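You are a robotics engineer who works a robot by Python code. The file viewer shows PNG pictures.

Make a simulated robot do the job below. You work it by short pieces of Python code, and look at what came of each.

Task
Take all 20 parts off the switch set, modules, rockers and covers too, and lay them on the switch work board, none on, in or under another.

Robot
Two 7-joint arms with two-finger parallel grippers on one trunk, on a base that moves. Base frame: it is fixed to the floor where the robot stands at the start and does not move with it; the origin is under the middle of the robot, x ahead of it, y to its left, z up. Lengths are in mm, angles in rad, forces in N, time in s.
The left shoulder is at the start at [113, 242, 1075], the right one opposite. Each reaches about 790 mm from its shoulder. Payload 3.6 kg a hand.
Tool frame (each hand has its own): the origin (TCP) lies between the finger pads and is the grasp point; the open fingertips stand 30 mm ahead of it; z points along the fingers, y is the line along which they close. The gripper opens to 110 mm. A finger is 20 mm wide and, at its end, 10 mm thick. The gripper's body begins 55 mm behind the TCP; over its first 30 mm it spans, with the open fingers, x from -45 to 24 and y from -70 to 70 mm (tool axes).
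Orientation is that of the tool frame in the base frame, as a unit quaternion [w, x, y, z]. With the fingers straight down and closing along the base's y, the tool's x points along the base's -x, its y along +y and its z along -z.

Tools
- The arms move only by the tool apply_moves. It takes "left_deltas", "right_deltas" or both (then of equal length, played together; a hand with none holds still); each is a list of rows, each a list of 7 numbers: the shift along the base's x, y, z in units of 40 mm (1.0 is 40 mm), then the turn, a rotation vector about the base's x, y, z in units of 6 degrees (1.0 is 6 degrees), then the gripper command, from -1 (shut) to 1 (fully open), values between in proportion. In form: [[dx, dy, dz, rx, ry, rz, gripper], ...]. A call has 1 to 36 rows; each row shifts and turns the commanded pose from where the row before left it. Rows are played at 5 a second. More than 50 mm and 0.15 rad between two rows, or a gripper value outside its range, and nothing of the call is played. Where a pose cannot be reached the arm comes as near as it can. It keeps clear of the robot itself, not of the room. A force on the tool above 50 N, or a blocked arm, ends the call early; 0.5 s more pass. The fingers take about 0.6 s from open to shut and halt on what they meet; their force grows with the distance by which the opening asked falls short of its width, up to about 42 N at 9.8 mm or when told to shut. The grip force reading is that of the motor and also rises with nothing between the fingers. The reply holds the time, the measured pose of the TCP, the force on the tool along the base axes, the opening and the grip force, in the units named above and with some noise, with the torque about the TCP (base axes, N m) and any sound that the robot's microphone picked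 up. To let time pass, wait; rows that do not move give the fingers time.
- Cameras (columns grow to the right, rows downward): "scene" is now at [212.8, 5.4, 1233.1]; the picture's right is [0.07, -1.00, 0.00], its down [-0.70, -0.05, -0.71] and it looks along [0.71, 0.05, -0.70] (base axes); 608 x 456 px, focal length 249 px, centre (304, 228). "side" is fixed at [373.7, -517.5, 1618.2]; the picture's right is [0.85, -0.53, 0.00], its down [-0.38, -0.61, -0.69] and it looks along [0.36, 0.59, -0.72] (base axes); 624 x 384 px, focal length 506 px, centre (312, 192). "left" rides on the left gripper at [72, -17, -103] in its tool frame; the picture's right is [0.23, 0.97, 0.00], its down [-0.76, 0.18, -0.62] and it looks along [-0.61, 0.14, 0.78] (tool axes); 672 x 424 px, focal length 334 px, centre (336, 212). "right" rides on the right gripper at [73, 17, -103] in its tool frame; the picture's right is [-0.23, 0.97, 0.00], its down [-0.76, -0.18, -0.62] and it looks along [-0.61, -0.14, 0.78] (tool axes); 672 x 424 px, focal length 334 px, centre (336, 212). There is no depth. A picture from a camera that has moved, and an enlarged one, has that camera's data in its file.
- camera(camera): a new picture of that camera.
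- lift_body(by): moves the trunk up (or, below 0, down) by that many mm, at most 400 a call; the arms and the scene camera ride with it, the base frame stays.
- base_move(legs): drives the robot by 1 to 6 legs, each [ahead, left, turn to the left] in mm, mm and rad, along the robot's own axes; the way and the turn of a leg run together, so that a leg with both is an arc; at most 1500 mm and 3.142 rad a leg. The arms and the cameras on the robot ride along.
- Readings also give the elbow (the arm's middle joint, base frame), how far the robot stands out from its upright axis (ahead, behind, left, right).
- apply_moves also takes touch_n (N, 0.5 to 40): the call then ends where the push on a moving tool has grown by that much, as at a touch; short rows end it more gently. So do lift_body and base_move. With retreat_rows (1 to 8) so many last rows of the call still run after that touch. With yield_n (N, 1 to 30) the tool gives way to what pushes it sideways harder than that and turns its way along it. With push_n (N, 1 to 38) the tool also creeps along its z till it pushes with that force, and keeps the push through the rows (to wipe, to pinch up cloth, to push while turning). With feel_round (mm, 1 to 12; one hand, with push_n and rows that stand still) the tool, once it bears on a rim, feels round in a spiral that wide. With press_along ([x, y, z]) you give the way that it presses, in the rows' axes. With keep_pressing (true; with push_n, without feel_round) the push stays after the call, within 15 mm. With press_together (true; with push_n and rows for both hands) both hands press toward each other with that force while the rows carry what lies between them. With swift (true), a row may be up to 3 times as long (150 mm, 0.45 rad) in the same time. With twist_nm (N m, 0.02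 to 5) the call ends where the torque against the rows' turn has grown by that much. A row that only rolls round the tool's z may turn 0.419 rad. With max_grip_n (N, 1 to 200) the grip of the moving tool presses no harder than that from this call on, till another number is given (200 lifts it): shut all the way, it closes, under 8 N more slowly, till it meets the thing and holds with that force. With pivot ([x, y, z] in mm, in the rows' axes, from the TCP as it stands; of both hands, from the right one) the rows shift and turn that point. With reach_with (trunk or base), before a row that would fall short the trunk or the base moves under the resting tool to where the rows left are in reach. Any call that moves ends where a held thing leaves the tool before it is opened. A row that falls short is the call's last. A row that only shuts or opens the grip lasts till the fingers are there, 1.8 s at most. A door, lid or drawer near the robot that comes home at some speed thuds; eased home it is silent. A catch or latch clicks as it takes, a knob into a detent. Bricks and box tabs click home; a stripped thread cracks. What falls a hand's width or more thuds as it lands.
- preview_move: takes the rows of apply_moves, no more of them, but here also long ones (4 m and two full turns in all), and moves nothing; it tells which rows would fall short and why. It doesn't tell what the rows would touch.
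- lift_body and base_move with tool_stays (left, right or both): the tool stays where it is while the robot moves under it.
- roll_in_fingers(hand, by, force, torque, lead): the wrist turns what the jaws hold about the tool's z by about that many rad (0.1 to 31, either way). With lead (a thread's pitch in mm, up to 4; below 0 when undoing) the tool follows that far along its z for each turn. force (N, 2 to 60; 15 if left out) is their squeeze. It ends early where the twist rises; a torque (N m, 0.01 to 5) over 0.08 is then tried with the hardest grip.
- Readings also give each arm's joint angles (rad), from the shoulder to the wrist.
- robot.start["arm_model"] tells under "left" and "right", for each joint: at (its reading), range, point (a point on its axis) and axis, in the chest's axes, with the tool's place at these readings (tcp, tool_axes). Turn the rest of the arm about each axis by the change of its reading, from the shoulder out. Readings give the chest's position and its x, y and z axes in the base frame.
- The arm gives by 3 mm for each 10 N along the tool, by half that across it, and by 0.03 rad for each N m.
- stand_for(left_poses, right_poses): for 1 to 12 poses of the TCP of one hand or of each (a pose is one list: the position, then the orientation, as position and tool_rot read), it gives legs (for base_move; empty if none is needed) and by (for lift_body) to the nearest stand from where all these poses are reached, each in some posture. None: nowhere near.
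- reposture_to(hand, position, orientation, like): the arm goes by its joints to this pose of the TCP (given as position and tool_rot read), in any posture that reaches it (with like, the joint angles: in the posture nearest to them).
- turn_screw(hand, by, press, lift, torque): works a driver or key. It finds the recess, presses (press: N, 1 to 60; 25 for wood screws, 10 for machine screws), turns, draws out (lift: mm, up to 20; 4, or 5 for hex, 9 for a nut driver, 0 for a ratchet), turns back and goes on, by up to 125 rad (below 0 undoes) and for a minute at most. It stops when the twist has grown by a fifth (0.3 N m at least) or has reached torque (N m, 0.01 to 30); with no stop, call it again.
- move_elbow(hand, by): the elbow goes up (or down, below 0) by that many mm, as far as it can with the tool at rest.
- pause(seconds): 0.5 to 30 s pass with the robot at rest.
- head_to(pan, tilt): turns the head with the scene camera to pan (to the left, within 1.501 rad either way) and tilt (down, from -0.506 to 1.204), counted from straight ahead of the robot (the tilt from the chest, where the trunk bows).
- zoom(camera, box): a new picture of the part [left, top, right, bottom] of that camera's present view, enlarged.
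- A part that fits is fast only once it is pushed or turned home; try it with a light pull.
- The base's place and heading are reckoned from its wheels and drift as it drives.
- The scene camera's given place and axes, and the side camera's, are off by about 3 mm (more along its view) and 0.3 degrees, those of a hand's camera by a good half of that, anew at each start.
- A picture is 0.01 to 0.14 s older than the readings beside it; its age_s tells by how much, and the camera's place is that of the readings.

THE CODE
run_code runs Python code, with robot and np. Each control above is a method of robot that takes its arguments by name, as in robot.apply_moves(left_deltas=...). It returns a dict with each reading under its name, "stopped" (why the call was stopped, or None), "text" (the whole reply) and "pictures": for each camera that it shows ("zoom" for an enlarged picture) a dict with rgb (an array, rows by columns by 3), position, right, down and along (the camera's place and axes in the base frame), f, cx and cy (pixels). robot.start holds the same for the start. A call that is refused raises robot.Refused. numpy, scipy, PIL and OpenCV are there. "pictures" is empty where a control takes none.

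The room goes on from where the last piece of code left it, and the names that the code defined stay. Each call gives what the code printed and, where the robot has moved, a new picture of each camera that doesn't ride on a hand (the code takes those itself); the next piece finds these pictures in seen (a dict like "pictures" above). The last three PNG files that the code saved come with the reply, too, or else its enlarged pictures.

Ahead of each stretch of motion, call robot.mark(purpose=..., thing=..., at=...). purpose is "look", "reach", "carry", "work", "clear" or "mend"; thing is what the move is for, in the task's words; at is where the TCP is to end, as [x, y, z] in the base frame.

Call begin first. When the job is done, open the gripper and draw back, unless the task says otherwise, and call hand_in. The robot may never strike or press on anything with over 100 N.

Request:
begin()

```text
The code runs in /workdir/runs/start0.
time_s: 0.0
left_position: [459.9, 193.1, 1097.9]
left_tool_rot: [0.001, 0.0, 1.0, 0.0]
left_wrist_force: [-0.6, 0.4, 0.0]
left_moment: [-0.01, 0.03, -0.04]
left_grip_width: 109.9
left_gripper_force: 0.0
left_joint angles: [2.644, 0.724, -1.908, 1.847, 2.861, -2.009, 1.707]
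left_elbow: [294.2, 430.1, 1250.1]
right_position: [393.7, -120.2, 1098.5]
right_tool_rot: [-0.001, 0.0, 1.0, 0.0]
right_wrist_force: [0.6, 0.1, -0.3]
right_moment: [0.01, -0.03, -0.01]
right_grip_width: 110.3
right_gripper_force: 0.1
right_joint angles: [2.477, 0.614, -1.562, 2.004, -1.637, 2.08, -2.417]
right_elbow: [327.1, -397.4, 1239.0]
trunk travel left (down, up): [-193.0, 570.0]
robot x, y, heading: [-0.2, -0.4, -0.001]
stands out: [514.0, 270.0, 500.0, 457.0]
chest position: [93.6, 0.4, 1080.1]
chest axes: [[0.9655, 0.0, -0.2603], [0.0, 1.0, 0.0], [0.2603, 0.0, 0.9655]]
head pan, tilt: [0.066, 0.775]
at 0 s; pictures: scene, side
```

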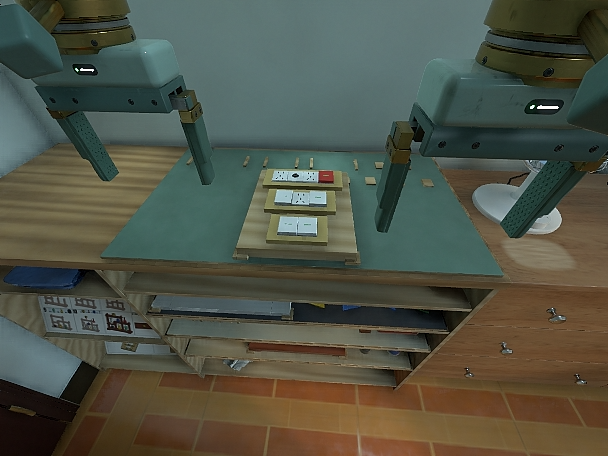

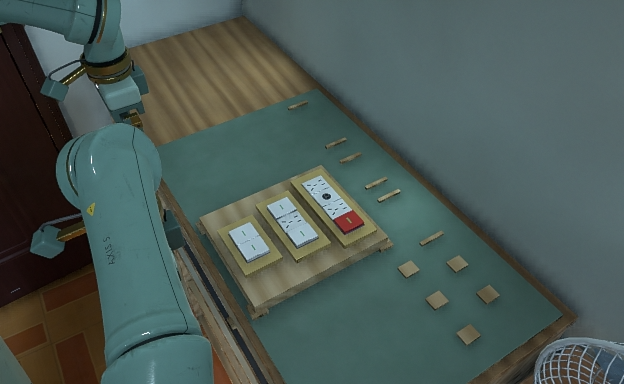

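```python
from PIL import Image
import json
print(robot.start.keys())
print(robot.start['text'])
def save(p,name):
    Image.fromarray(np.asarray(p['rgb']).astype(np.uint8)).save(name)
r=robot.zoom(camera='scene',box=[220,140,380,270]); save(r['pictures']['zoom'],'z1.png'); print({k:v for k,v in r['pictures']['zoom'].items() if k!='rgb'})
r=robot.zoom(camera='side',box=[190,140,410,330]); save(r['pictures']['zoom'],'z2.png'); print({k:v for k,v in r['pictures']['zoom'].items() if k!='rgb'})
r=robot.zoom(camera='side',box=[270,80,570,370]); save(r['pictures']['zoom'],'z3.png')
print(r['pictures']['zoom']['rgb'].shape)
```

```text
dict_keys(['stopped', 'text', 'time_s', 'left_position', 'left_tool_rot', 'left_wrist_force', 'left_moment', 'left_grip_width', 'left_gripper_force', 'left_joint angles', 'left_elbow', 'right_position', 'right_tool_rot', 'right_wrist_force', 'right_moment', 'right_grip_width', 'right_gripper_force', 'right_joint angles', 'right_elbow', 'trunk travel left (down, up)', 'robot x, y, heading', 'stands out', 'chest position', 'chest axes', 'head pan, tilt', 'pictures', 'arm_model'])
time_s: 0.0
left_position: [459.9, 193.1, 1097.9]
left_tool_rot: [0.001, 0.0, 1.0, 0.0]
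left_wrist_force: [-0.6, 0.4, 0.0]
left_moment: [-0.01, 0.03, -0.04]
left_grip_width: 109.9
left_gripper_force: 0.0
left_joint angles: [2.644, 0.724, -1.908, 1.847, 2.861, -2.009, 1.707]
left_elbow: [294.2, 430.1, 1250.1]
right_position: [393.7, -120.2, 1098.5]
right_tool_rot: [-0.001, 0.0, 1.0, 0.0]
right_wrist_force: [0.6, 0.1, -0.3]
right_moment: [0.01, -0.03, -0.01]
right_grip_width: 110.3
right_gripper_force: 0.1
right_joint angles: [2.477, 0.614, -1.562, 2.004, -1.637, 2.08, -2.417]
right_elbow: [327.1, -397.4, 1239.0]
trunk travel left (down, up): [-193.0, 570.0]
robot x, y, heading: [-0.2, -0.4, -0.001]
stands out: [514.0, 270.0, 500.0, 457.0]
chest position: [93.6, 0.4, 1080.1]
chest axes: [[0.9655, 0.0, -0.2603], [0.0, 1.0, 0.0], [0.2603, 0.0, 0.9655]]
head pan, tilt: [0.066, 0.775]
{'position': array([ 212.8,    5.4, 1233.1]), 'right': array([ 0.066 , -0.9978,  0.    ]), 'down': array([-0.6989, -0.0462, -0.7137]), 'along': array([ 0.7122,  0.0471, -0.7004]), 'f': 873.3, 'cx': 318.0, 'cy': 308.7, 'age_s': 0.036}
{'position': array([ 373.7, -517.5, 1618.2]), 'right': array([ 0.85  , -0.5268,  0.    ]), 'down': array([-0.3802, -0.6134, -0.6922]), 'along': array([ 0.3647,  0.5883, -0.7217]), 'f': 1021.7, 'cx': 336.3, 'cy': 105.1, 'age_s': 0.067}
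(384, 624, 3)
at 0 s; pictures: z1.png, z2.png, z3.png
```

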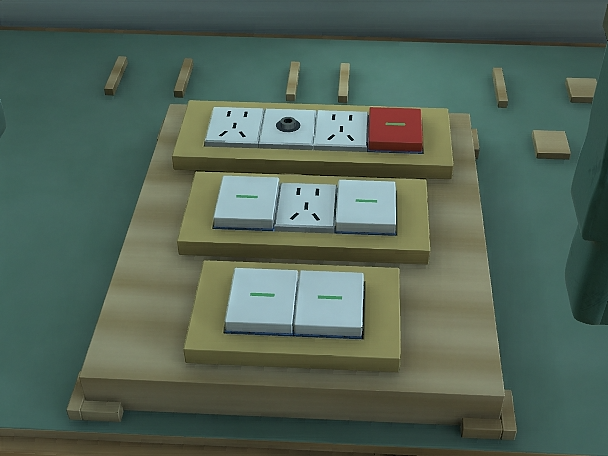

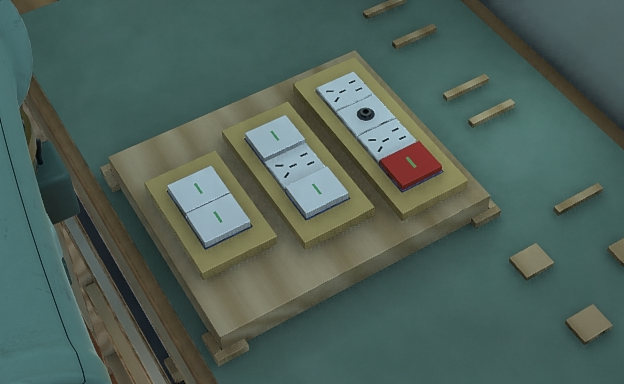

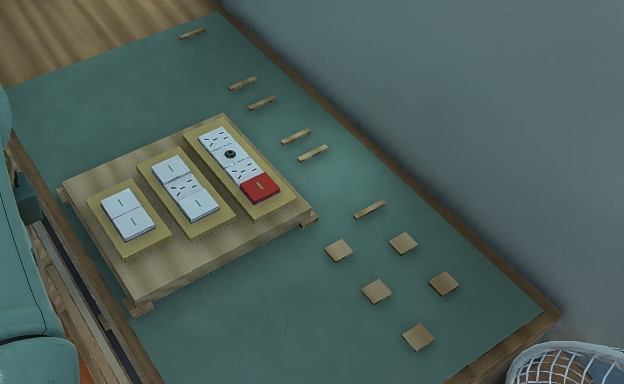

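```python
r=robot.zoom(camera='side',box=[205,200,305,290]); save(r['pictures']['zoom'],'z1.png')
r=robot.zoom(camera='side',box=[285,160,395,260]); save(r['pictures']['zoom'],'z2.png')
r=robot.zoom(camera='scene',box=[250,185,350,260]); save(r['pictures']['zoom'],'z3.png')
```

```text
at 0 s; pictures: z1.png, z2.png, z3.png
```

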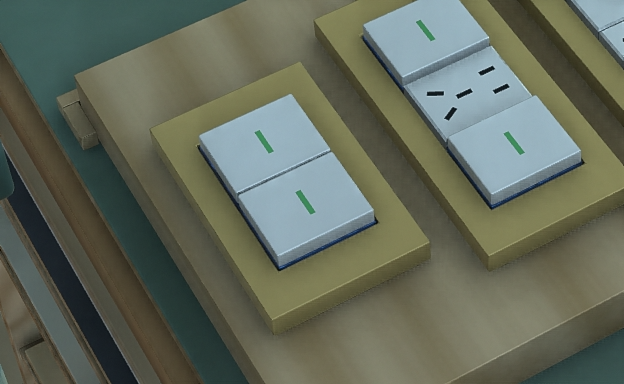

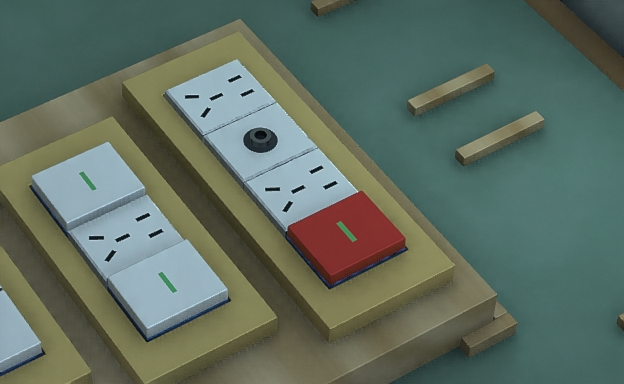

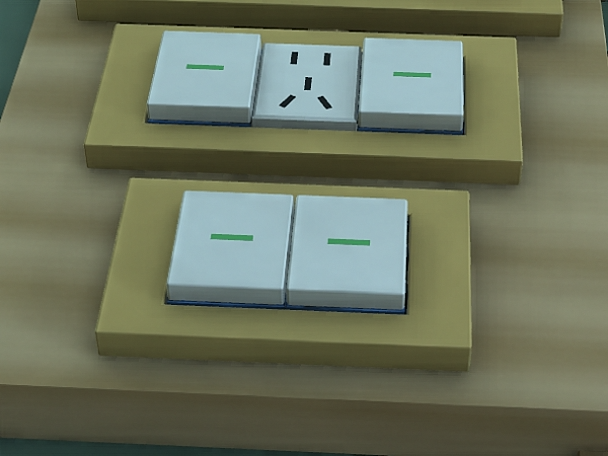

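```python
L0=robot.camera(camera='left')['pictures']['left']; save(L0,'l.png')
R0=robot.camera(camera='right')['pictures']['right']; save(R0,'r.png')
for p in (L0,R0): print({k:v for k,v in p.items() if k!='rgb'})
print(robot.start['arm_model'])
```

```text
{'position': array([ 386.8,  176.6, 1198.5]), 'right': array([-0.2287,  0.9735, -0.0011]), 'down': array([0.7608, 0.1795, 0.6237]), 'along': array([ 0.6073,  0.1417, -0.7817]), 'f': 334.4, 'cx': 336.0, 'cy': 212.0, 'age_s': 0.041}
{'position': array([ 322.5, -101.3, 1201.5]), 'right': array([2.265e-01, 9.740e-01, 2.000e-04]), 'down': array([ 0.7626, -0.1775,  0.622 ]), 'along': array([ 0.6059, -0.1407, -0.783 ]), 'f': 334.4, 'cx': 336.0, 'cy': 212.0, 'age_s': 0.026}
{'left': {'at': [2.64382, 0.72466, -1.90817, 1.84603, 2.8599, -2.00852, 1.70658], 'range': [[-1.15192, 2.96706], [-0.40143, 2.56563], [-2.56563, 2.56563], [0.03491, 2.51327], [-2.86234, 2.86234], [-2.86234, 2.86234], [-3.00197, 3.00197]], 'point': [[19.3, 173.6, 0.1], [19.3, 241.7, 0.1], [52.7, 303.7, 61.7], [147.9, 427.9, 216.9], [205.9, 361.6, 256.8], [297.9, 193.2, 295.6], [312.4, 193.2, 242.5]], 'axis': [[0.0, -1.0, 0.0], [-0.8789, 0.0, 0.4769], [-0.3571, -0.6629, -0.6581], [0.7248, 0.2478, -0.6429], [-0.47, 0.8601, -0.1983], [-0.9592, 0.1167, 0.2575], [-0.2623, 0.0005, 0.965]], 'slides': [False, False, False, False, False, False, False], 'tcp': [347.8, 193.1, 112.2], 'tool_axes': [[-0.965, -0.0008, -0.2623], [-0.0007, 1.0, -0.0007], [0.2623, -0.0005, -0.965]]}, 'right': {'at': [2.4761, 0.61453, -1.56155, 2.00329, -1.63694, 2.07991, -2.41798], 'range': [[-1.15192, 2.96706], [-0.40143, 2.56563], [-2.56563, 2.56563], [0.03491, 2.51327], [-2.86234, 2.86234], [-2.86234, 2.86234], [-3.00197, 3.00197]], 'point': [[19.3, -173.7, 0.1], [19.3, -241.7, 0.1], [66.5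, -295.7, 60.3], [186.7, -397.8, 214.1], [214.0, -312.5, 250.4], [234.6, -119.9, 279.3], [248.9, -119.9, 226.2]], 'axis': [[0.0, -1.0, 0.0], [0.787, 0.0, -0.6169], [0.5041, -0.5766, 0.643], [-0.7902, -0.0075, 0.6127], [0.1051, 0.9834, 0.1476], [-0.4238, 0.6488, -0.632], [0.2599, 0.0, -0.9657]], 'slides': [False, False, False, False, False, False, False], 'tcp': [284.0, -119.9, 95.8], 'tool_axes': [[-0.9657, -0.0002, -0.2599], [-0.0002, 1.0, -0.0001], [0.2599, 0.0, -0.9657]]}}
at 0 s; pictures: l.png, r.png
```

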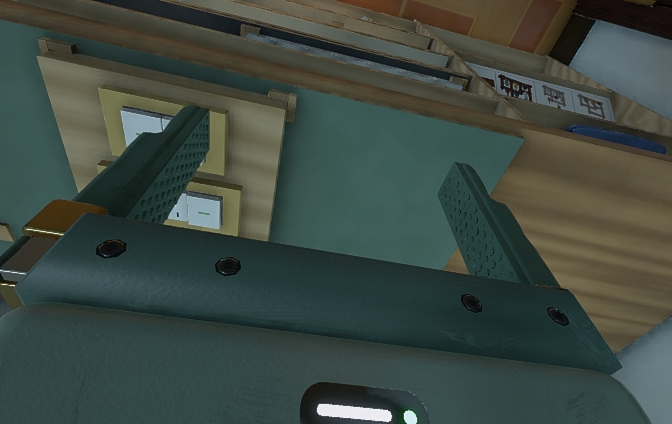

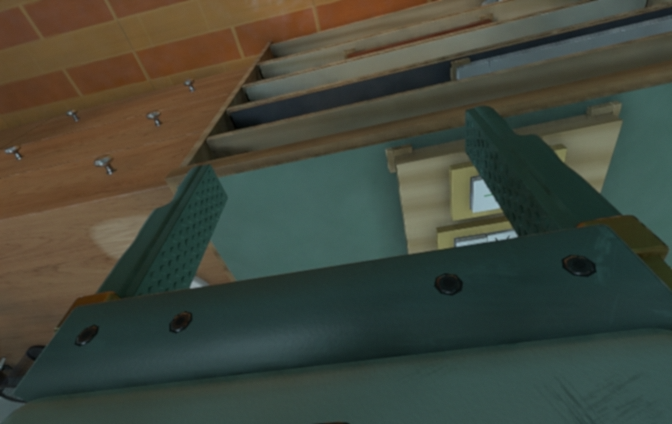

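```python
import cv2
from scipy.spatial.transform import Rotation as Rot
from scipy.optimize import least_squares
np.set_printoptions(precision=2,suppress=True,linewidth=150)
def ray(p,u,v):
    d=np.array(p['along'])+np.array(p['right'])*(u-p['cx'])/p['f']+np.array(p['down'])*(v-p['cy'])/p['f']
    return np.array(p['position'],float),d/np.linalg.norm(d)
def onz(p,u,v,z):
    o,d=ray(p,u,v); return o+d*(z-o[2])/d[2]
def proj(p,X):
    X=np.atleast_2d(X)-np.array(p['position'])
    z=X@np.array(p['along'])
    return np.stack([p['cx']+p['f']*(X@np.array(p['right']))/z,p['cy']+p['f']*(X@np.array(p['down']))/z],1)
def tri(obs):
    A=np.zeros((3,3));b=np.zeros(3);rs=[]
    for p,u,v in obs:
        o,d=ray(p,u,v);M=np.eye(3)-np.outer(d,d);A+=M;b+=M@o;rs.append((o,M))
    X=np.linalg.solve(A,b)
    return X,[round(float(np.linalg.norm(M@(X-o))),2) for o,M in rs]
def zoom(cam,box,name=None):
    p=robot.zoom(camera=cam,box=[int(b) for b in box])['pictures']['zoom']
    if name: save(p,name)
    return p
def mosaic(cam,box,scale=6,name=None):
    # stitch enlargements to one big sharp picture
    base=robot.camera(camera=cam)['pictures'][cam]
    H,W=base['rgb'].shape[:2]
    x0,y0,x1,y1=box
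    ow,oh=int((x1-x0)*scale),int((y1-y0)*scale)
    out=np.zeros((oh,ow,3),np.uint8)
    P=dict(base); P['f']=base['f']*scale; P['cx']=(base['cx']-x0)*scale; P['cy']=(base['cy']-y0)*scale
    tw,th=int(W/scale),int(H/scale)
    for ty in np.arange(y0-2,y1,th-6):
        for tx in np.arange(x0-2,x1,tw-6):
            a=int(np.clip(tx,0,W-tw));b=int(np.clip(ty,0,H-th))
            z=zoom(cam,[a,b,a+tw,b+th])
            s=z['f']/P['f']
            M=np.array([[s,0,z['cx']-s*P['cx']+0.5*s-0.5],[0,s,z['cy']-s*P['cy']+0.5*s-0.5]])
            w=cv2.warpAffine(np.asarray(z['rgb']).astype(np.uint8),M,(ow,oh),flags=cv2.INTER_LINEAR|cv2.WARP_INVERSE_MAP)
            m=cv2.warpAffine(np.ones(z['rgb'].shape[:2],np.float32),M,(ow,oh),flags=cv2.INTER_LINEAR|cv2.WARP_INVERSE_MAP)>0.999
            out[m]=w[m]
    P['rgb']=out
    if name: save(P,name)
    return P
S1=mosaic('scene',[220,145,380,275],6,'s1.png')
D1=mosaic('side',[190,155,400,325],6,'d1.png')
print(S1['rgb'].shape,D1['rgb'].shape)
```

```text
(780, 960, 3) (1020, 1260, 3)
at 0 s; pictures: s1.png, d1.png
```

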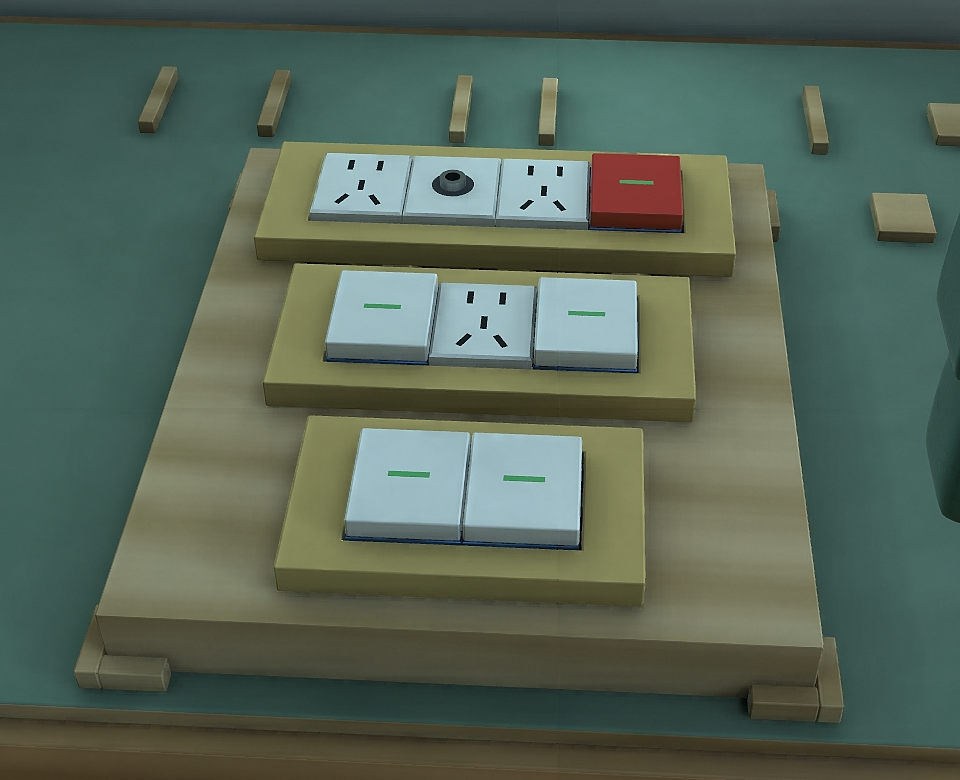

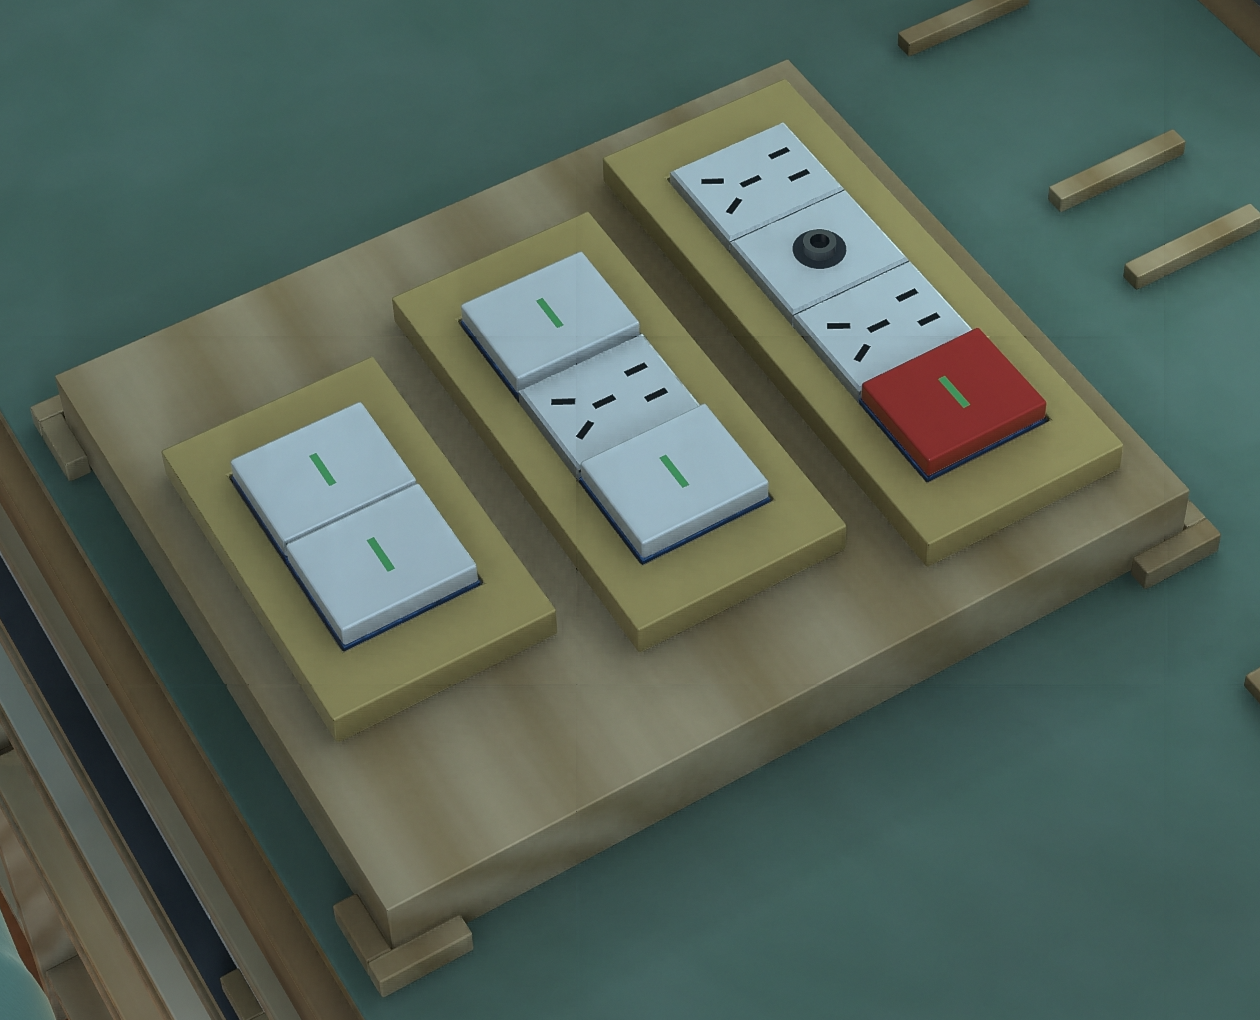

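```python
pts={
'base NL':((98,615),(56,377)),'base NR':((822,647),(389,910)),'base FL':((250,148),(789,60)),'base FR':((763,164),(1188,492)),
'A NL':((275,566),(162,452)),'A NR':((645,583),(335,717)),'A FL':((308,416),(374,357)),'A FR':((644,428),(556,611)),
'A NR bot':((644,606),(338,741)),
'B NL':((264,382),(392,299)),'B NR':((695,399),(639,630)),'B FL':((294,263),(589,211)),'B FR':((690,277),(846,526)),
'C NL':((255,237),(603,159)),'C NR':((735,254),(927,545)),'C FL':((283,142),(787,79)),'C FR':((727,155),(1122,448)),
'rk A1':((408.5,474),(322,469)),'rk A2':((524,479),(380.5,554)),'rk B1':((382,306.5),(549.5,312.5)),'rk B3':((586.5,313.5),(674,471)),'rk C4':((636,182),(954,392)),
'B2 earth':((484,322),(604,401.5)),'C1 earth':((361,185),(750.5,181)),'C3 earth':((544,191),(878,325.5)),
'A2 top NR':((580,532),(342,631)),'A2 top FR':((582,437),(477,566)),'A1 top NL':((346,521),(231,462)),'A1 top FL':((361,429),(360,402)),
'stop NR bot':((842,722),(384,996)),
}
P={}
for k,(a,b) in pts.items():
    X,e=tri([(S1,*a),(D1,*b)]);P[k]=X;print(k,X,e)
S2=mosaic('scene',[90,135,520,290],3,'s2.png')
D2=mosaic('side',[140,70,590,384],3,'d2.png')
```

```text
base NL [530.79 161.64 856.45] [0.51, 0.51]
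base NR [531.6  -77.27 858.14] [0.24, 0.24]
base FL [820.93 164.49 856.57] [1.72, 1.72]
base FR [819.69 -75.32 858.67] [1.51, 1.51]
A NL [544.5  103.   869.54] [0.76, 0.76]
A NR [544.92 -18.78 870.74] [0.23, 0.23]
A FL [620.73 104.23 868.64] [0.85, 0.85]
A FR [619.91 -18.93 871.01] [0.56, 0.56]
A NR bot [544.54 -19.3  859.59] [0.02, 0.02]
B NL [637.35 123.36 869.77] [1.05, 1.05]
B NR [638.   -37.9  870.39] [0.6, 0.6]
B FL [713.97 124.74 869.33] [1.21, 1.21]
B FR [712.96 -37.83 871.13] [0.85, 0.85]
C NL [730.64 143.96 869.7 ] [1.37, 1.37]
C NR [730.48 -56.93 870.83] [1.01, 1.01]
C FL [807.74 145.4  868.66] [1.5, 1.5]
C FR [805.67 -57.01 871.1 ] [1.69, 1.69]
rk A1 [582.05  62.41 878.77] [0.57, 0.57]
rk A2 [582.21  22.71 878.88] [0.44, 0.44]
rk B1 [675.42  83.04 878.53] [0.88, 0.88]
rk B3 [675.44   3.58 879.17] [0.82, 0.82]
rk C4 [768.77 -15.44 879.19] [1.19, 1.19]
B2 earth [672.86  43.09 874.95] [0.89, 0.89]
C1 earth [766.18 103.6  874.33] [1.2, 1.2]
C3 earth [765.99  24.07 874.99] [0.99, 0.99]
A2 top NR [559.06   3.02 878.33] [0.08, 0.08]
A2 top FR [605.26   3.45 878.54] [0.52, 0.52]
A1 top NL [559.29  80.93 877.57] [0.53, 0.53]
A1 top FL [605.16  81.95 877.56] [0.73, 0.73]
stop NR bot [522.47 -86.75 831.68] [0.25, 0.25]
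at 0 s; pictures: s2.png, d2.png
```

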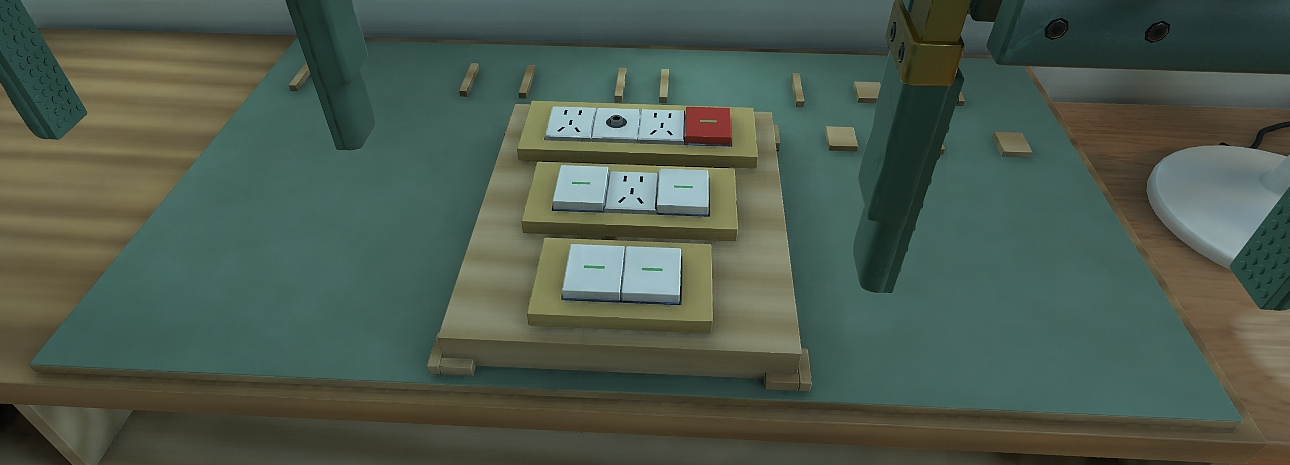

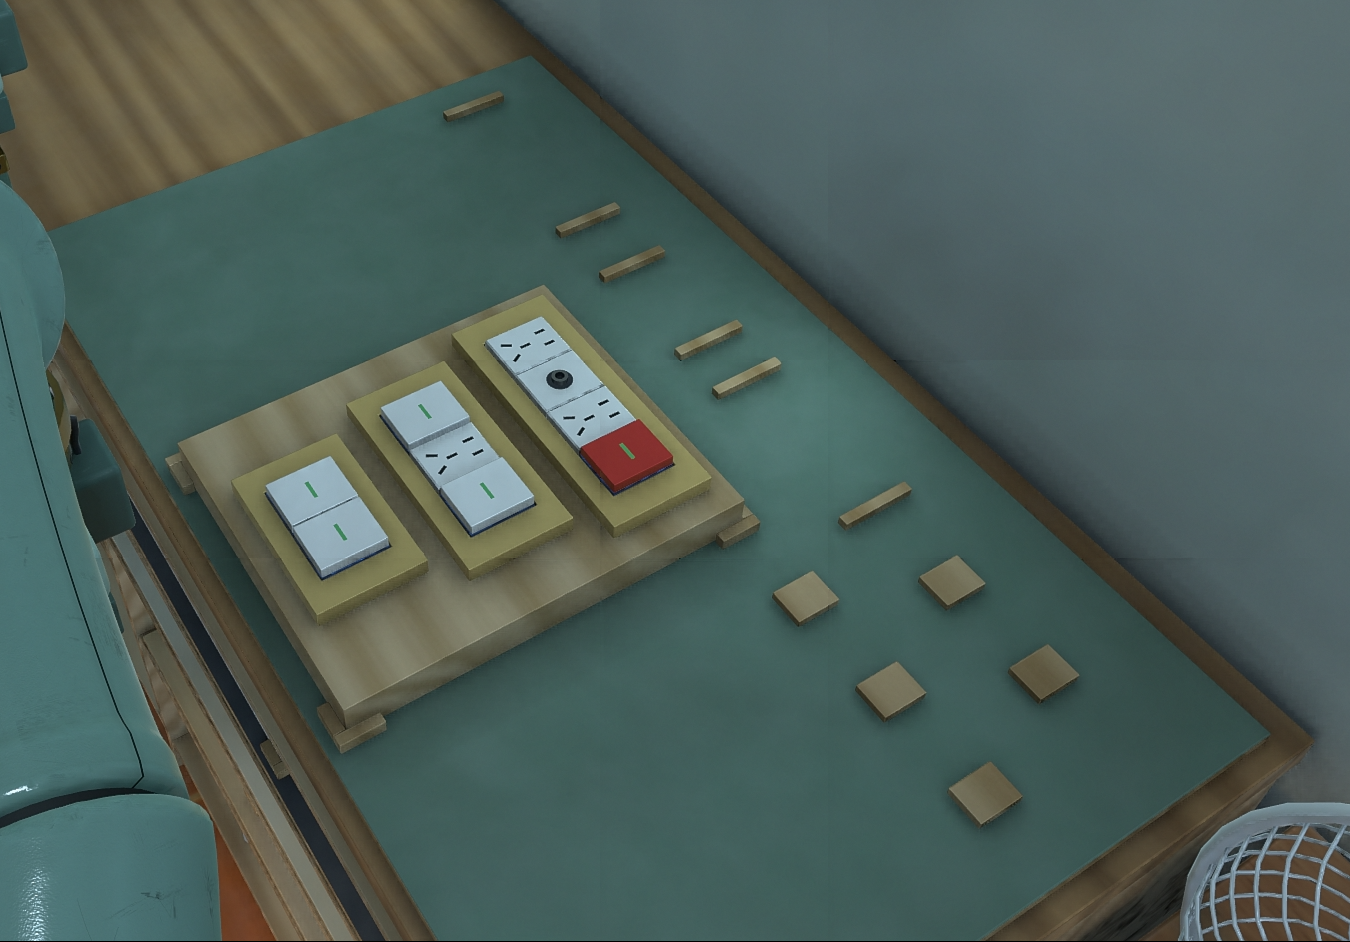

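```python
for k,(a,b) in {'mat FL':((297,40),(531,56)),'mat FR':((1024,67),(1270,736)),
 's1 N':((294,85),(446,115)),'s2 N':((464,91),(558,230)),'s2 F':((474,64),(617,205)),'s3 N':((523,93),(602,275)),'s3 F':((531,66),(662,248)),
 's4 N':((619,96),(677,351)),'s4 F':((622,68),(740,322)),'s5 N':((664,97),(715,390)),'s5 F':((665,69),(778,360)),'s6 N':((799,102),(842,520)),'s6 F':((796,73),(908,484)),
 'p1':((841.5,136),(806,596)),'p2':((868,90),(952,579)),'p5':((1012,142),(985,793))}.items():
    print(k,*tri([(S2,*a),(D2,*b)]))
for k,a in {'NL':(31,364),'NR':(1241,420)}.items(): print(k,onz(S2,*a,832))
for a in [(806,596),(952,579),(891,689),(1044,671),(985,793)]: print(onz(D2,*a,839))
print([onz(D2,*a,839) for a in [(773,595),(811,571),(839,599),(801,622)]])
for h,y in (('left',62),('right',0)):
  for x in (582,770,920):
    print(h,x,robot.stand_for(**{h+'_poses':[[x,y,890,0,0,1,0]]})['text'])
```

```text
mat FL [990.88 453.46 825.7 ] [2.06, 2.06]
mat FR [ 988.68 -362.16  826.29] [2.57, 2.57]
s1 N [875.75 406.64 835.51] [2.28, 2.28]
s2 N [875.41 229.8  836.24] [1.47, 1.47]
s2 F [933.35 232.71 834.47] [1.94, 1.94]
s3 N [876.16 169.3  835.72] [1.61, 1.61]
s3 F [933.56 171.24 834.56] [1.52, 1.52]
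s4 N [875.67  71.91 837.03] [0.89, 0.89]
s4 F [934.15  73.55 835.47] [1.46, 1.46]
s5 N [875.57  26.47 837.59] [1.05, 1.05]
s5 F [932.92  27.62 836.49] [1.62, 1.62]
s6 N [ 877.44 -108.56  835.89] [1.3, 1.3]
s6 F [ 933.03 -109.57  837.46] [0.87, 0.87]
p1 [ 818.91 -143.26  836.28] [1.22, 1.22]
p2 [ 906.18 -181.06  835.34] [1.38, 1.38]
p5 [ 819.35 -300.75  835.99] [1.57, 1.57]
NL [509.77 445.69 832.  ]
NR [ 516.92 -360.45  832.  ]
[ 816.31 -145.63  839.  ]
[ 902.42 -183.82  839.  ]
[ 816.5  -223.99  839.  ]
[ 902.43 -262.7   839.  ]
[ 816.19 -302.71  839.  ]
[array([ 799.35, -134.23,  839.  ]), array([ 831.17, -132.42,  839.  ]), array([ 832.28, -158.18,  839.  ]), array([ 801.39, -159.05,  839.  ])]
left 582 legs: []
by: -100.0
left 770 legs: [[225.0, 0.0, 0.0]]
by: 0.0
left 920 legs: [[225.0, -75.0, 0.0], [0.0, 0.0, -0.524]]
by: 0.0
right 582 legs: [[75.0, 0.0, 0.0]]
by: 0.0
right 770 legs: [[225.0, 75.0, 0.0]]
by: 0.0
right 920 legs: [[225.0, 75.0, 0.0], [0.0, 0.0, 0.524]]
by: 0.0
at 0 s; pictures: scene, side
```

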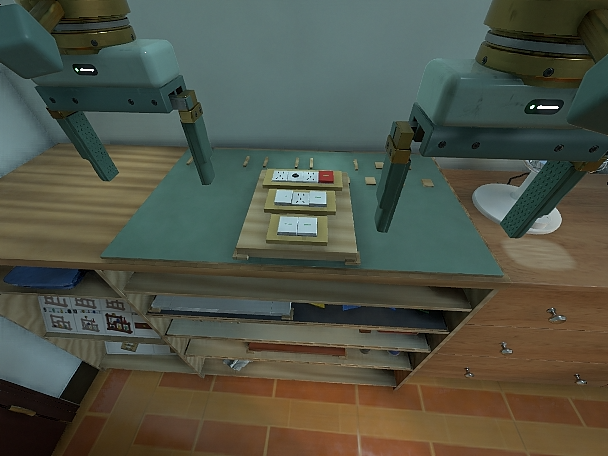

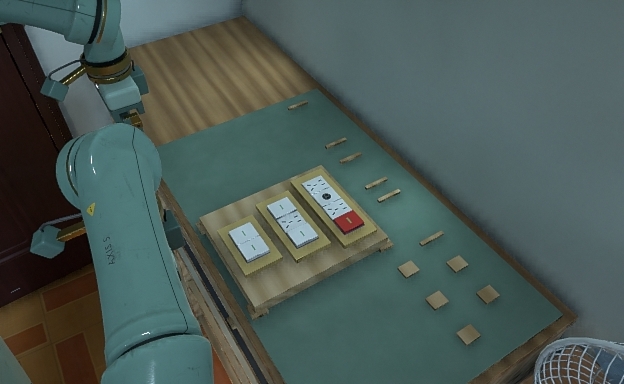

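```python
def qyaw(deg):
    R=Rot.from_euler('z',deg,degrees=True)*Rot.from_quat([0,1,0,0])
    q=R.as_quat(); return [q[3],q[0],q[1],q[2]]
for yl,yr in ((-90,90),(90,-90)):
    Lp=[[x,y,z]+qyaw(yl) for x,y,z in [(582,42,890),(769,43,890),(769,43,950),(769,103,890),(560,250,865),(560,400,865),(830,260,865),(830,400,865),(830,300,940)]]
    Rp=[[x,y,z]+qyaw(yr) for x,y,z in [(582,62,890),(769,103,890),(769,103,950),(769,-15,890),(550,-130,865),(550,-320,865),(760,-130,865),(760,-320,865)]]
    print(yl,'L',robot.stand_for(left_poses=Lp)['text'])
    print(yr,'R',robot.stand_for(right_poses=Rp)['text'])
    print('both',robot.stand_for(left_poses=Lp,right_poses=Rp)['text'])
```

```text
-90 L legs: [[150.0, 0.0, 0.0], [0.0, 0.0, -0.262]]
by: 0.0
90 R legs: [[150.0, 150.0, 0.0], [0.0, 0.0, 0.262]]
by: 0.0
both legs: [[225.0, 75.0, 0.0]]
by: 100.0
90 L legs: [[150.0, 0.0, 0.0], [0.0, 0.0, -0.262]]
by: 0.0
-90 R legs: [[150.0, 150.0, 0.0], [0.0, 0.0, 0.262]]
by: 0.0
both legs: [[225.0, 75.0, 0.0]]
by: 100.0
at 0 s; pictures: scene, side
```

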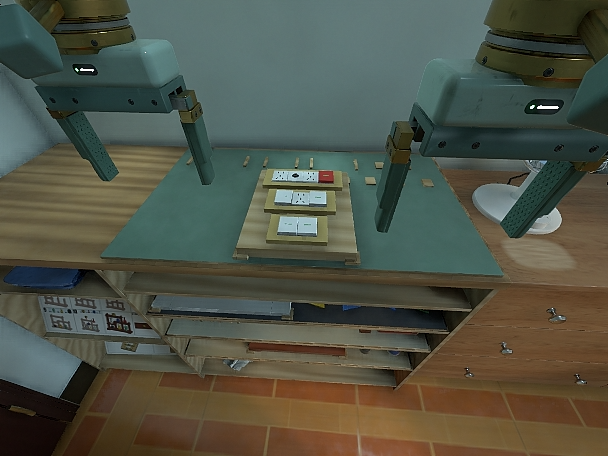

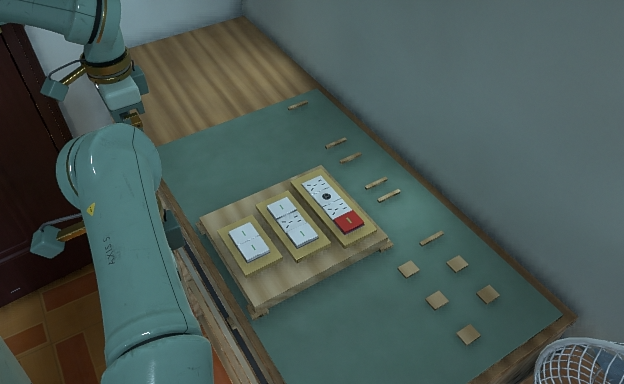

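```python
st=dict(robot.start)
def Rq(q): return Rot.from_quat([q[1],q[2],q[3],q[0]])
def Ryaw(deg): return Rot.from_euler('z',deg,degrees=True)*Rot.from_quat([0,1,0,0])
def prev(hand,wps,off=(0,0,0)):
    p=np.array(st[hand+'_position'],float);R=Rq(st[hand+'_tool_rot']);rows=[]
    for w,yaw in wps:
        w=np.array(w,float)-off;Rn=Ryaw(yaw) if np.isscalar(yaw) else yaw
        rows.append(list((w-p)/40)+list(np.degrees((Rn*R.inv()).as_rotvec())/6)+[1.0]);p=w;R=Rn
    return robot.preview_move(**{hand+'_deltas':rows})['text']
Lw=[(582,42,960),(582,42,890),(769,43,890),(769,43,950),(769,103,890),(560,250,865),(560,400,865),(830,260,865),(830,400,865),(830,300,940),(905,320,870)]
Rw=[(582,42,960),(582,62,890),(769,103,890),(769,103,950),(769,-15,890),(550,-130,865),(550,-320,865),(760,-130,865),(760,-320,865),(818,-145,870),(905,-183,870),(905,-40,870)]
for off in ((200,42,0),(170,42,0)):
  for yl,yr in ((-90,90),(90,-90)):
    print(off,yl)
    print('L',prev('left',[(w,yl) for w in Lw],off))
    print('R',prev('right',[(w,yr) for w in Rw],off))
```

```text
(200, 42, 0) -90
L left hand would fall short: row 1 (row 1: the arm would meet the other arm; short by 5.0 mm and 0.035 rad; another posture of the arm reaches the last pose; with reach_with the robot looks for a place from which the rows are in reach)
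R right hand would fall short: row 1, 2, 3, 4, 5, 6, 7, 8, 9, 10, 11, 12 (row 1: joint 7 at its end (1 is at the shoulder); short by 74.0 mm and 0.646 rad; the last pose is in reach with the trunk moved by -50.0 mm; with reach_with the robot looks for a place from which the rows are in reach)
(200, 42, 0) 90
L left hand would fall short: row 6, 7 (row 6: joint 3, 7 at its end (1 is at the shoulder); short by 81.0 mm and 0.0 rad; another posture of the arm reaches the last pose; with reach_with the robot looks for a place from which the rows are in reach)
R right hand would fall short: row 7, 12 (row 7: joint 4 at its end (1 is at the shoulder); short by 167.0 mm and 0.0 rad; the last pose is in reach with the trunk moved by -50.0 mm; with reach_with the robot looks for a place from which the rows are in reach)
(170, 42, 0) -90
L left hand would fall short: row 11 (row 11: the arm is stretched; short by 23.0 mm and 0.0 rad; the last pose is in reach with the trunk moved by -50.0 mm; with reach_with the robot looks for a place from which the rows are in reach)
R right hand would fall short: row 1, 2, 3, 4, 5, 6, 7, 8, 9, 10, 11, 12 (row 1: joint 7 at its end (1 is at the shoulder); short by 84.0 mm and 0.716 rad; the last pose is in reach with the trunk moved by -150.0 mm; with reach_with the robot looks for a place from which the rows are in reach)
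(170, 42, 0) 90
L left hand would fall short: row 6, 7, 11 (row 6: joint 3, 7 at its end (1 is at the shoulder); short by 51.0 mm and 0.0 rad; the last pose is in reach with the trunk moved by -50.0 mm; with reach_with the robot looks for a place from which the rows are in reach)
R right hand would fall short: row 11, 12 (row 11: the arm is stretched; short by 18.0 mm and 0.0 rad; the last pose is in reach with the trunk moved by -100.0 mm; with reach_with the robot looks for a place from which the rows are in reach)
at 0 s; pictures: scene, side
```

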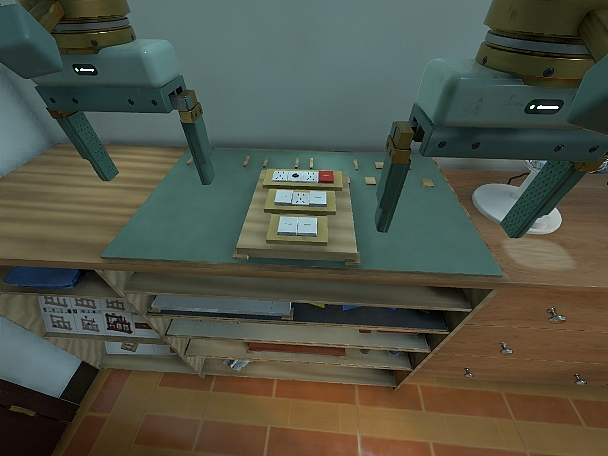

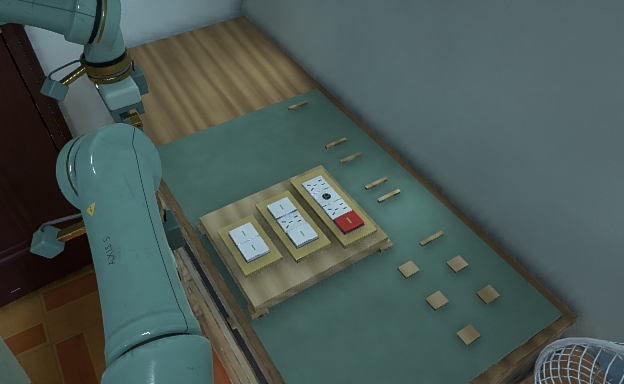

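```python
robot.mark(purpose='reach',thing='switch set',at=[635,233,1098])
r=robot.base_move(legs=[[175,40,0]]); st.update(r); print(r['text'])
```

```text
time_s: 3.2
left_position: [634.9, 232.5, 1096.7]
left_tool_rot: [0.0, -0.002, 1.0, -0.001]
left_wrist_force: [0.1, -0.6, 0.9]
left_moment: [0.0, 0.03, -0.01]
left_grip_width: 109.9
left_gripper_force: 0.1
left_joint angles: [2.644, 0.724, -1.909, 1.847, 2.861, -2.009, 1.707]
left_elbow: [467.6, 467.9, 1248.0]
right_position: [569.2, -80.3, 1097.4]
right_tool_rot: [-0.001, -0.001, 1.0, 0.0]
right_wrist_force: [-0.6, 0.5, 0.1]
right_moment: [0.01, 0.02, 0.01]
right_grip_width: 110.3
right_gripper_force: 0.1
right_joint angles: [2.477, 0.614, -1.562, 2.004, -1.637, 2.08, -2.417]
right_elbow: [503.8, -358.1, 1237.8]
trunk travel left (down, up): [-193.0, 570.0]
robot x, y, heading: [178.5, 36.6, 0.001]
stands out: [515.0, 321.0, 500.0, 457.0]
chest position: [269.6, 39.9, 1079.0]
chest axes: [[0.9654, 0.002, -0.2607], [-0.002, 1.0, 0.0], [0.2607, 0.0005, 0.9654]]
head pan, tilt: [0.066, 0.775]
at 3 s; pictures: scene, side
```

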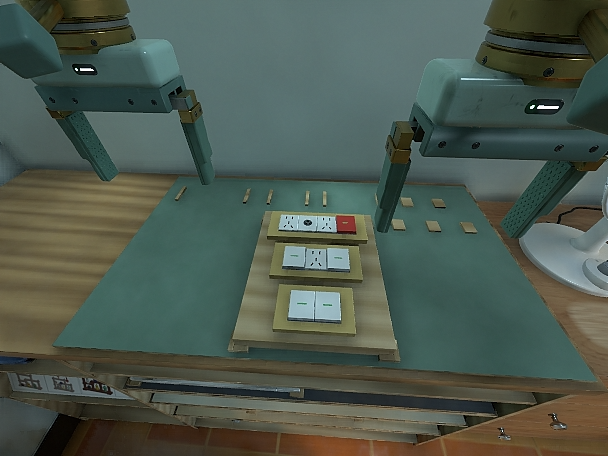

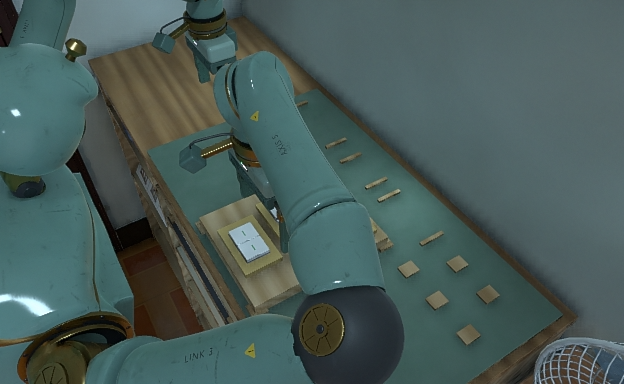

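```python
S3=mosaic('scene',[220,200,410,370],6,'s3.png')
L1=mosaic('left',[0,0,336,260],3,'l1.png')
R1=mosaic('right',[336,0,672,260],3,'r1.png')
print({k:v for k,v in S3.items() if k!='rgb'})
```

```text
{'position': array([ 388.3,   44.7, 1233. ]), 'right': array([ 0.07, -1.  , -0.  ]), 'down': array([-0.7 , -0.05, -0.71]), 'along': array([ 0.71,  0.05, -0.7 ]), 'f': 1494.0, 'cx': 504.0, 'cy': 168.0, 'age_s': 0.032}
at 3 s; pictures: s3.png, l1.png, r1.png
```

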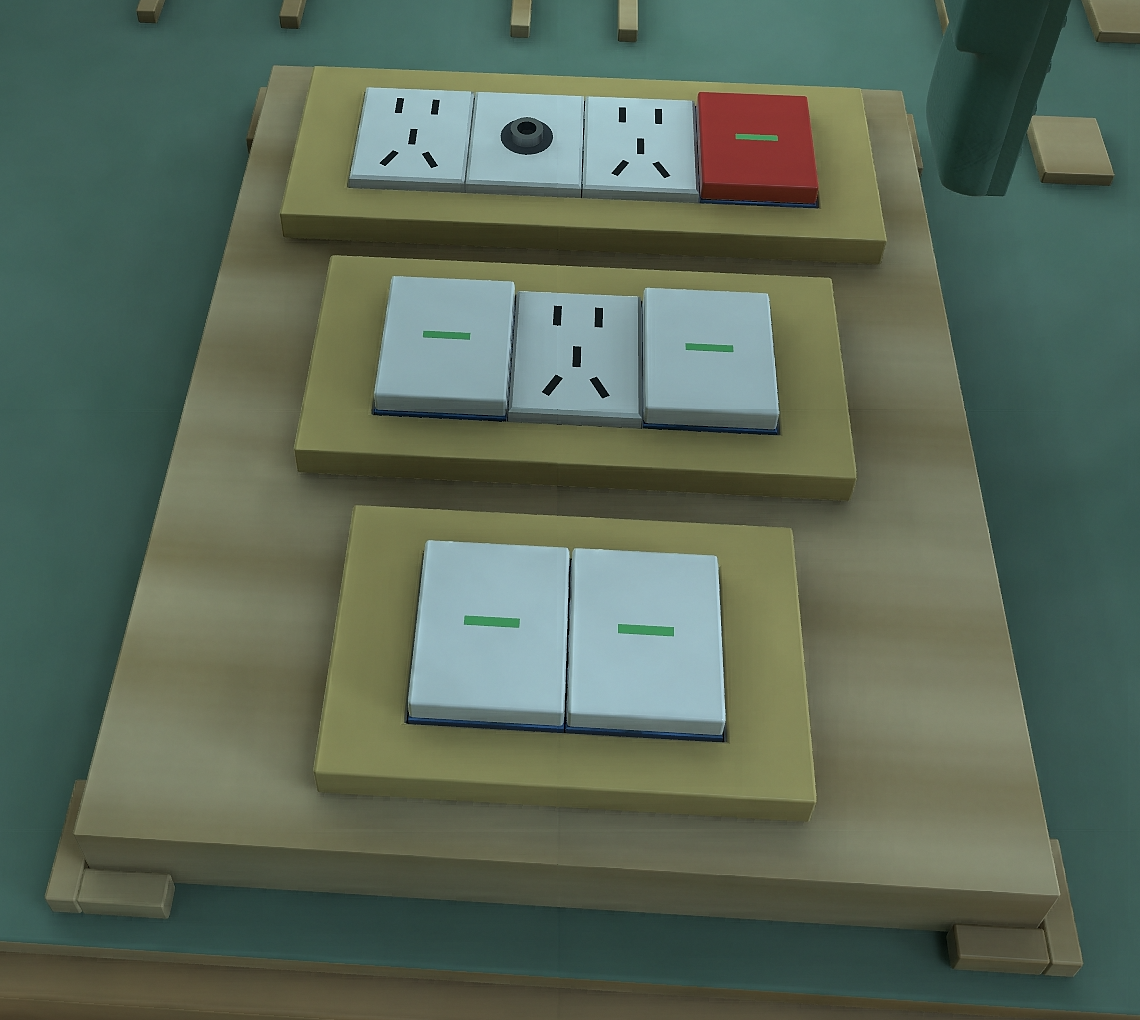

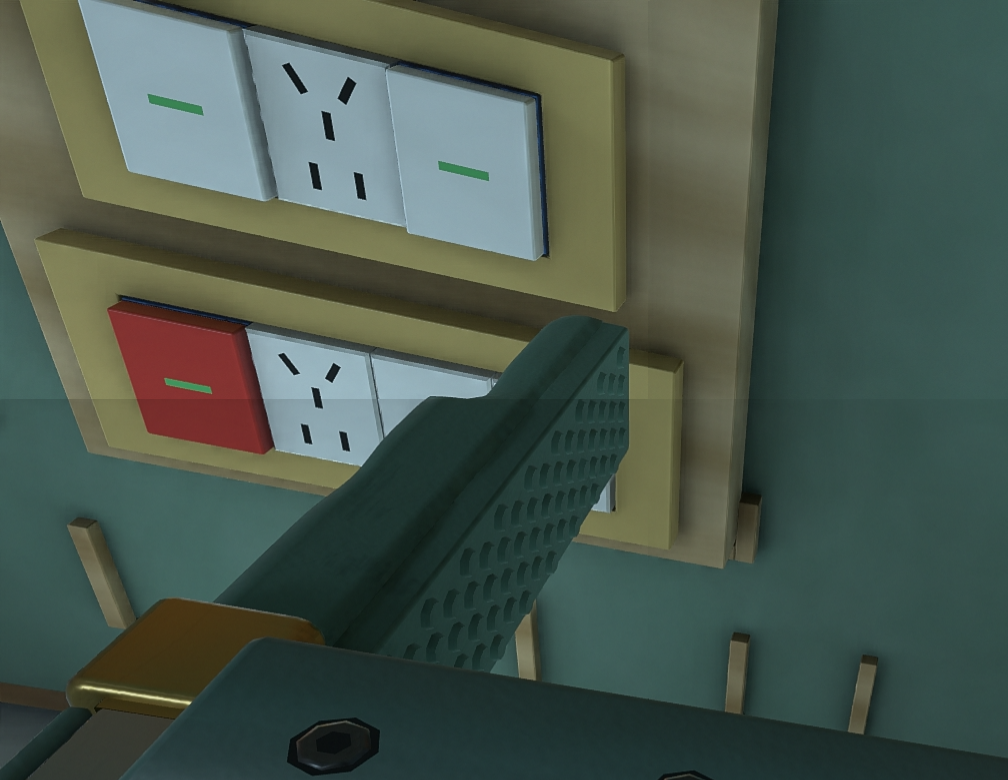

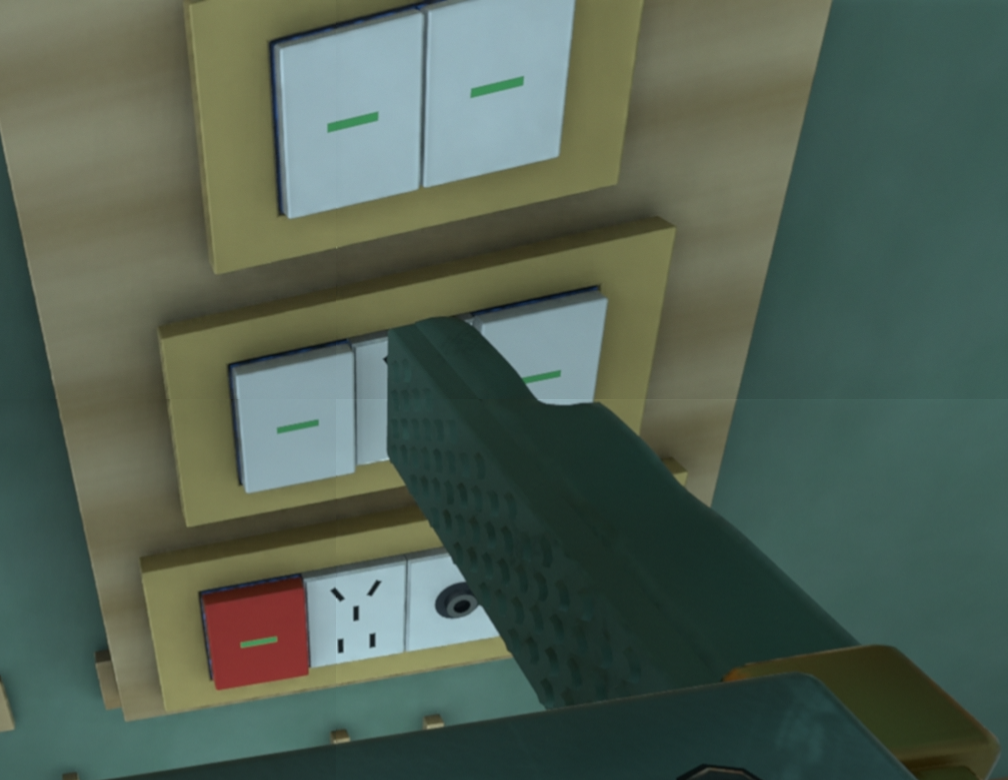

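```python
ob={'rk B1':[(S3,446.5,335),(L1,464,171),(R1,540,378)],'rk B3':[(S3,709,347.5),(L1,175.5,104.5),(R1,298,426.5)],'rk C4':[(S3,756.5,137.5),(L1,188,386),(R1,258.5,642)],
'C3 earth':[(S3,640.5,146),(L1,317.5,397.5),(R1,356,613)],'B2 earth':[(S3,576.5,356.5),(L1,328,126)],
'rk A1':[(S3,492,621.5),(R1,497,87)],'rk A2':[(S3,646,630),(R1,353,122.5)],
'B FR':[(S3,832,278),(L1,83,196),(R1,187,526)],'B NL':[(S3,295,449),(L1,613,60),(R1,675,228)],'C NR':[(S3,886,240),(L1,35,239),(R1,143,572)],'C NL':[(S3,280,213),(L1,675,372)],
'A FL':[(S3,355,505),(R1,617,183)],'A FR':[(S3,792,528),(R1,214,273)],'base FR':[(S3,902,91),(L1,88,452),(R1,124,720)]}
for k,o in ob.items():
    X,e=tri(o); print(k,X,e,'old',P[k], [onz(*a,P[k][2])[:2] for a in o])
```

```text
rk B1 [672.15  80.04 886.12] [2.86, 1.55, 1.65] old [675.42  83.04 878.53] [array([674.92,  81.8 ]), array([675.78,  75.21]), array([678.31,  83.92])]
rk B3 [673.45   1.69 884.41] [2.43, 1.32, 1.34] old [675.44   3.58 879.17] [array([674.96,   2.4 ]), array([676.01,  -3.41]), array([677.91,   2.67])]
rk C4 [765.84 -17.63 884.53] [2.57, 0.95, 2.06] old [768.77 -15.44 879.19] [array([768.62, -16.69]), array([769.31, -22.72]), array([772.92, -17.5 ])]
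C3 earth [762.45  21.68 881.11] [2.51, 0.95, 2.06] old [765.99  24.07 874.99] [array([766.08,  22.99]), array([766.24,  16.88]), array([770.07,  22.83])]
B2 earth [669.49  40.99 881.11] [2.05, 2.05] old [672.86  43.09 874.95] [array([672.17,  42.06]), array([673.32,  35.88])]
rk A1 [581.65  61.66 879.69] [1.21, 1.21] old [582.05  62.41 878.77] [array([581.03,  60.98]), array([582.88,  62.9 ])]
rk A2 [582.17  21.9  879.02] [1.06, 1.06] old [582.21  22.71 878.88] [array([581.28,  21.27]), array([583.06,  22.67])]
B FR [711.2  -39.29 875.37] [2.05, 0.91, 1.39] old [712.96 -37.83 871.13] [array([712.7 , -38.86]), array([713.44, -43.8 ]), array([715.6 , -39.34])]
B NL [634.76 119.99 877.2 ] [2.99, 1.8, 1.59] old [637.35 123.36 869.77] [array([636.64, 122.67]), array([637.49, 116.12]), array([639.68, 124.63])]
C NR [729.   -58.44 875.11] [1.92, 0.85, 1.26] old [730.48 -56.93 870.83] [array([730.96, -58.17]), array([731.49, -63.19]), array([733.49, -58.88])]
C NL [723.61 140.11 879.58] [2.01, 2.01] old [730.64 143.96 869.7 ] [array([730.66, 143.68]), array([730.51, 136.38])]
A FL [619.84 103.26 870.55] [1.29, 1.29] old [620.73 104.23 868.64] [array([619.76, 102.79]), array([621.69, 105.22])]
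A FR [621.24 -19.89 868.38] [0.46, 0.46] old [619.91 -18.93 871.01] [array([619.14, -19.68]), array([620.64, -19.93])]
base FR [817.7  -77.48 862.72] [2.49, 0.89, 1.99] old [819.69 -75.32 858.67] [array([820.13, -76.36]), array([820.56, -81.98]), array([823.68, -78.98])]
at 3 s; pictures: none, as the robot has not moved
```

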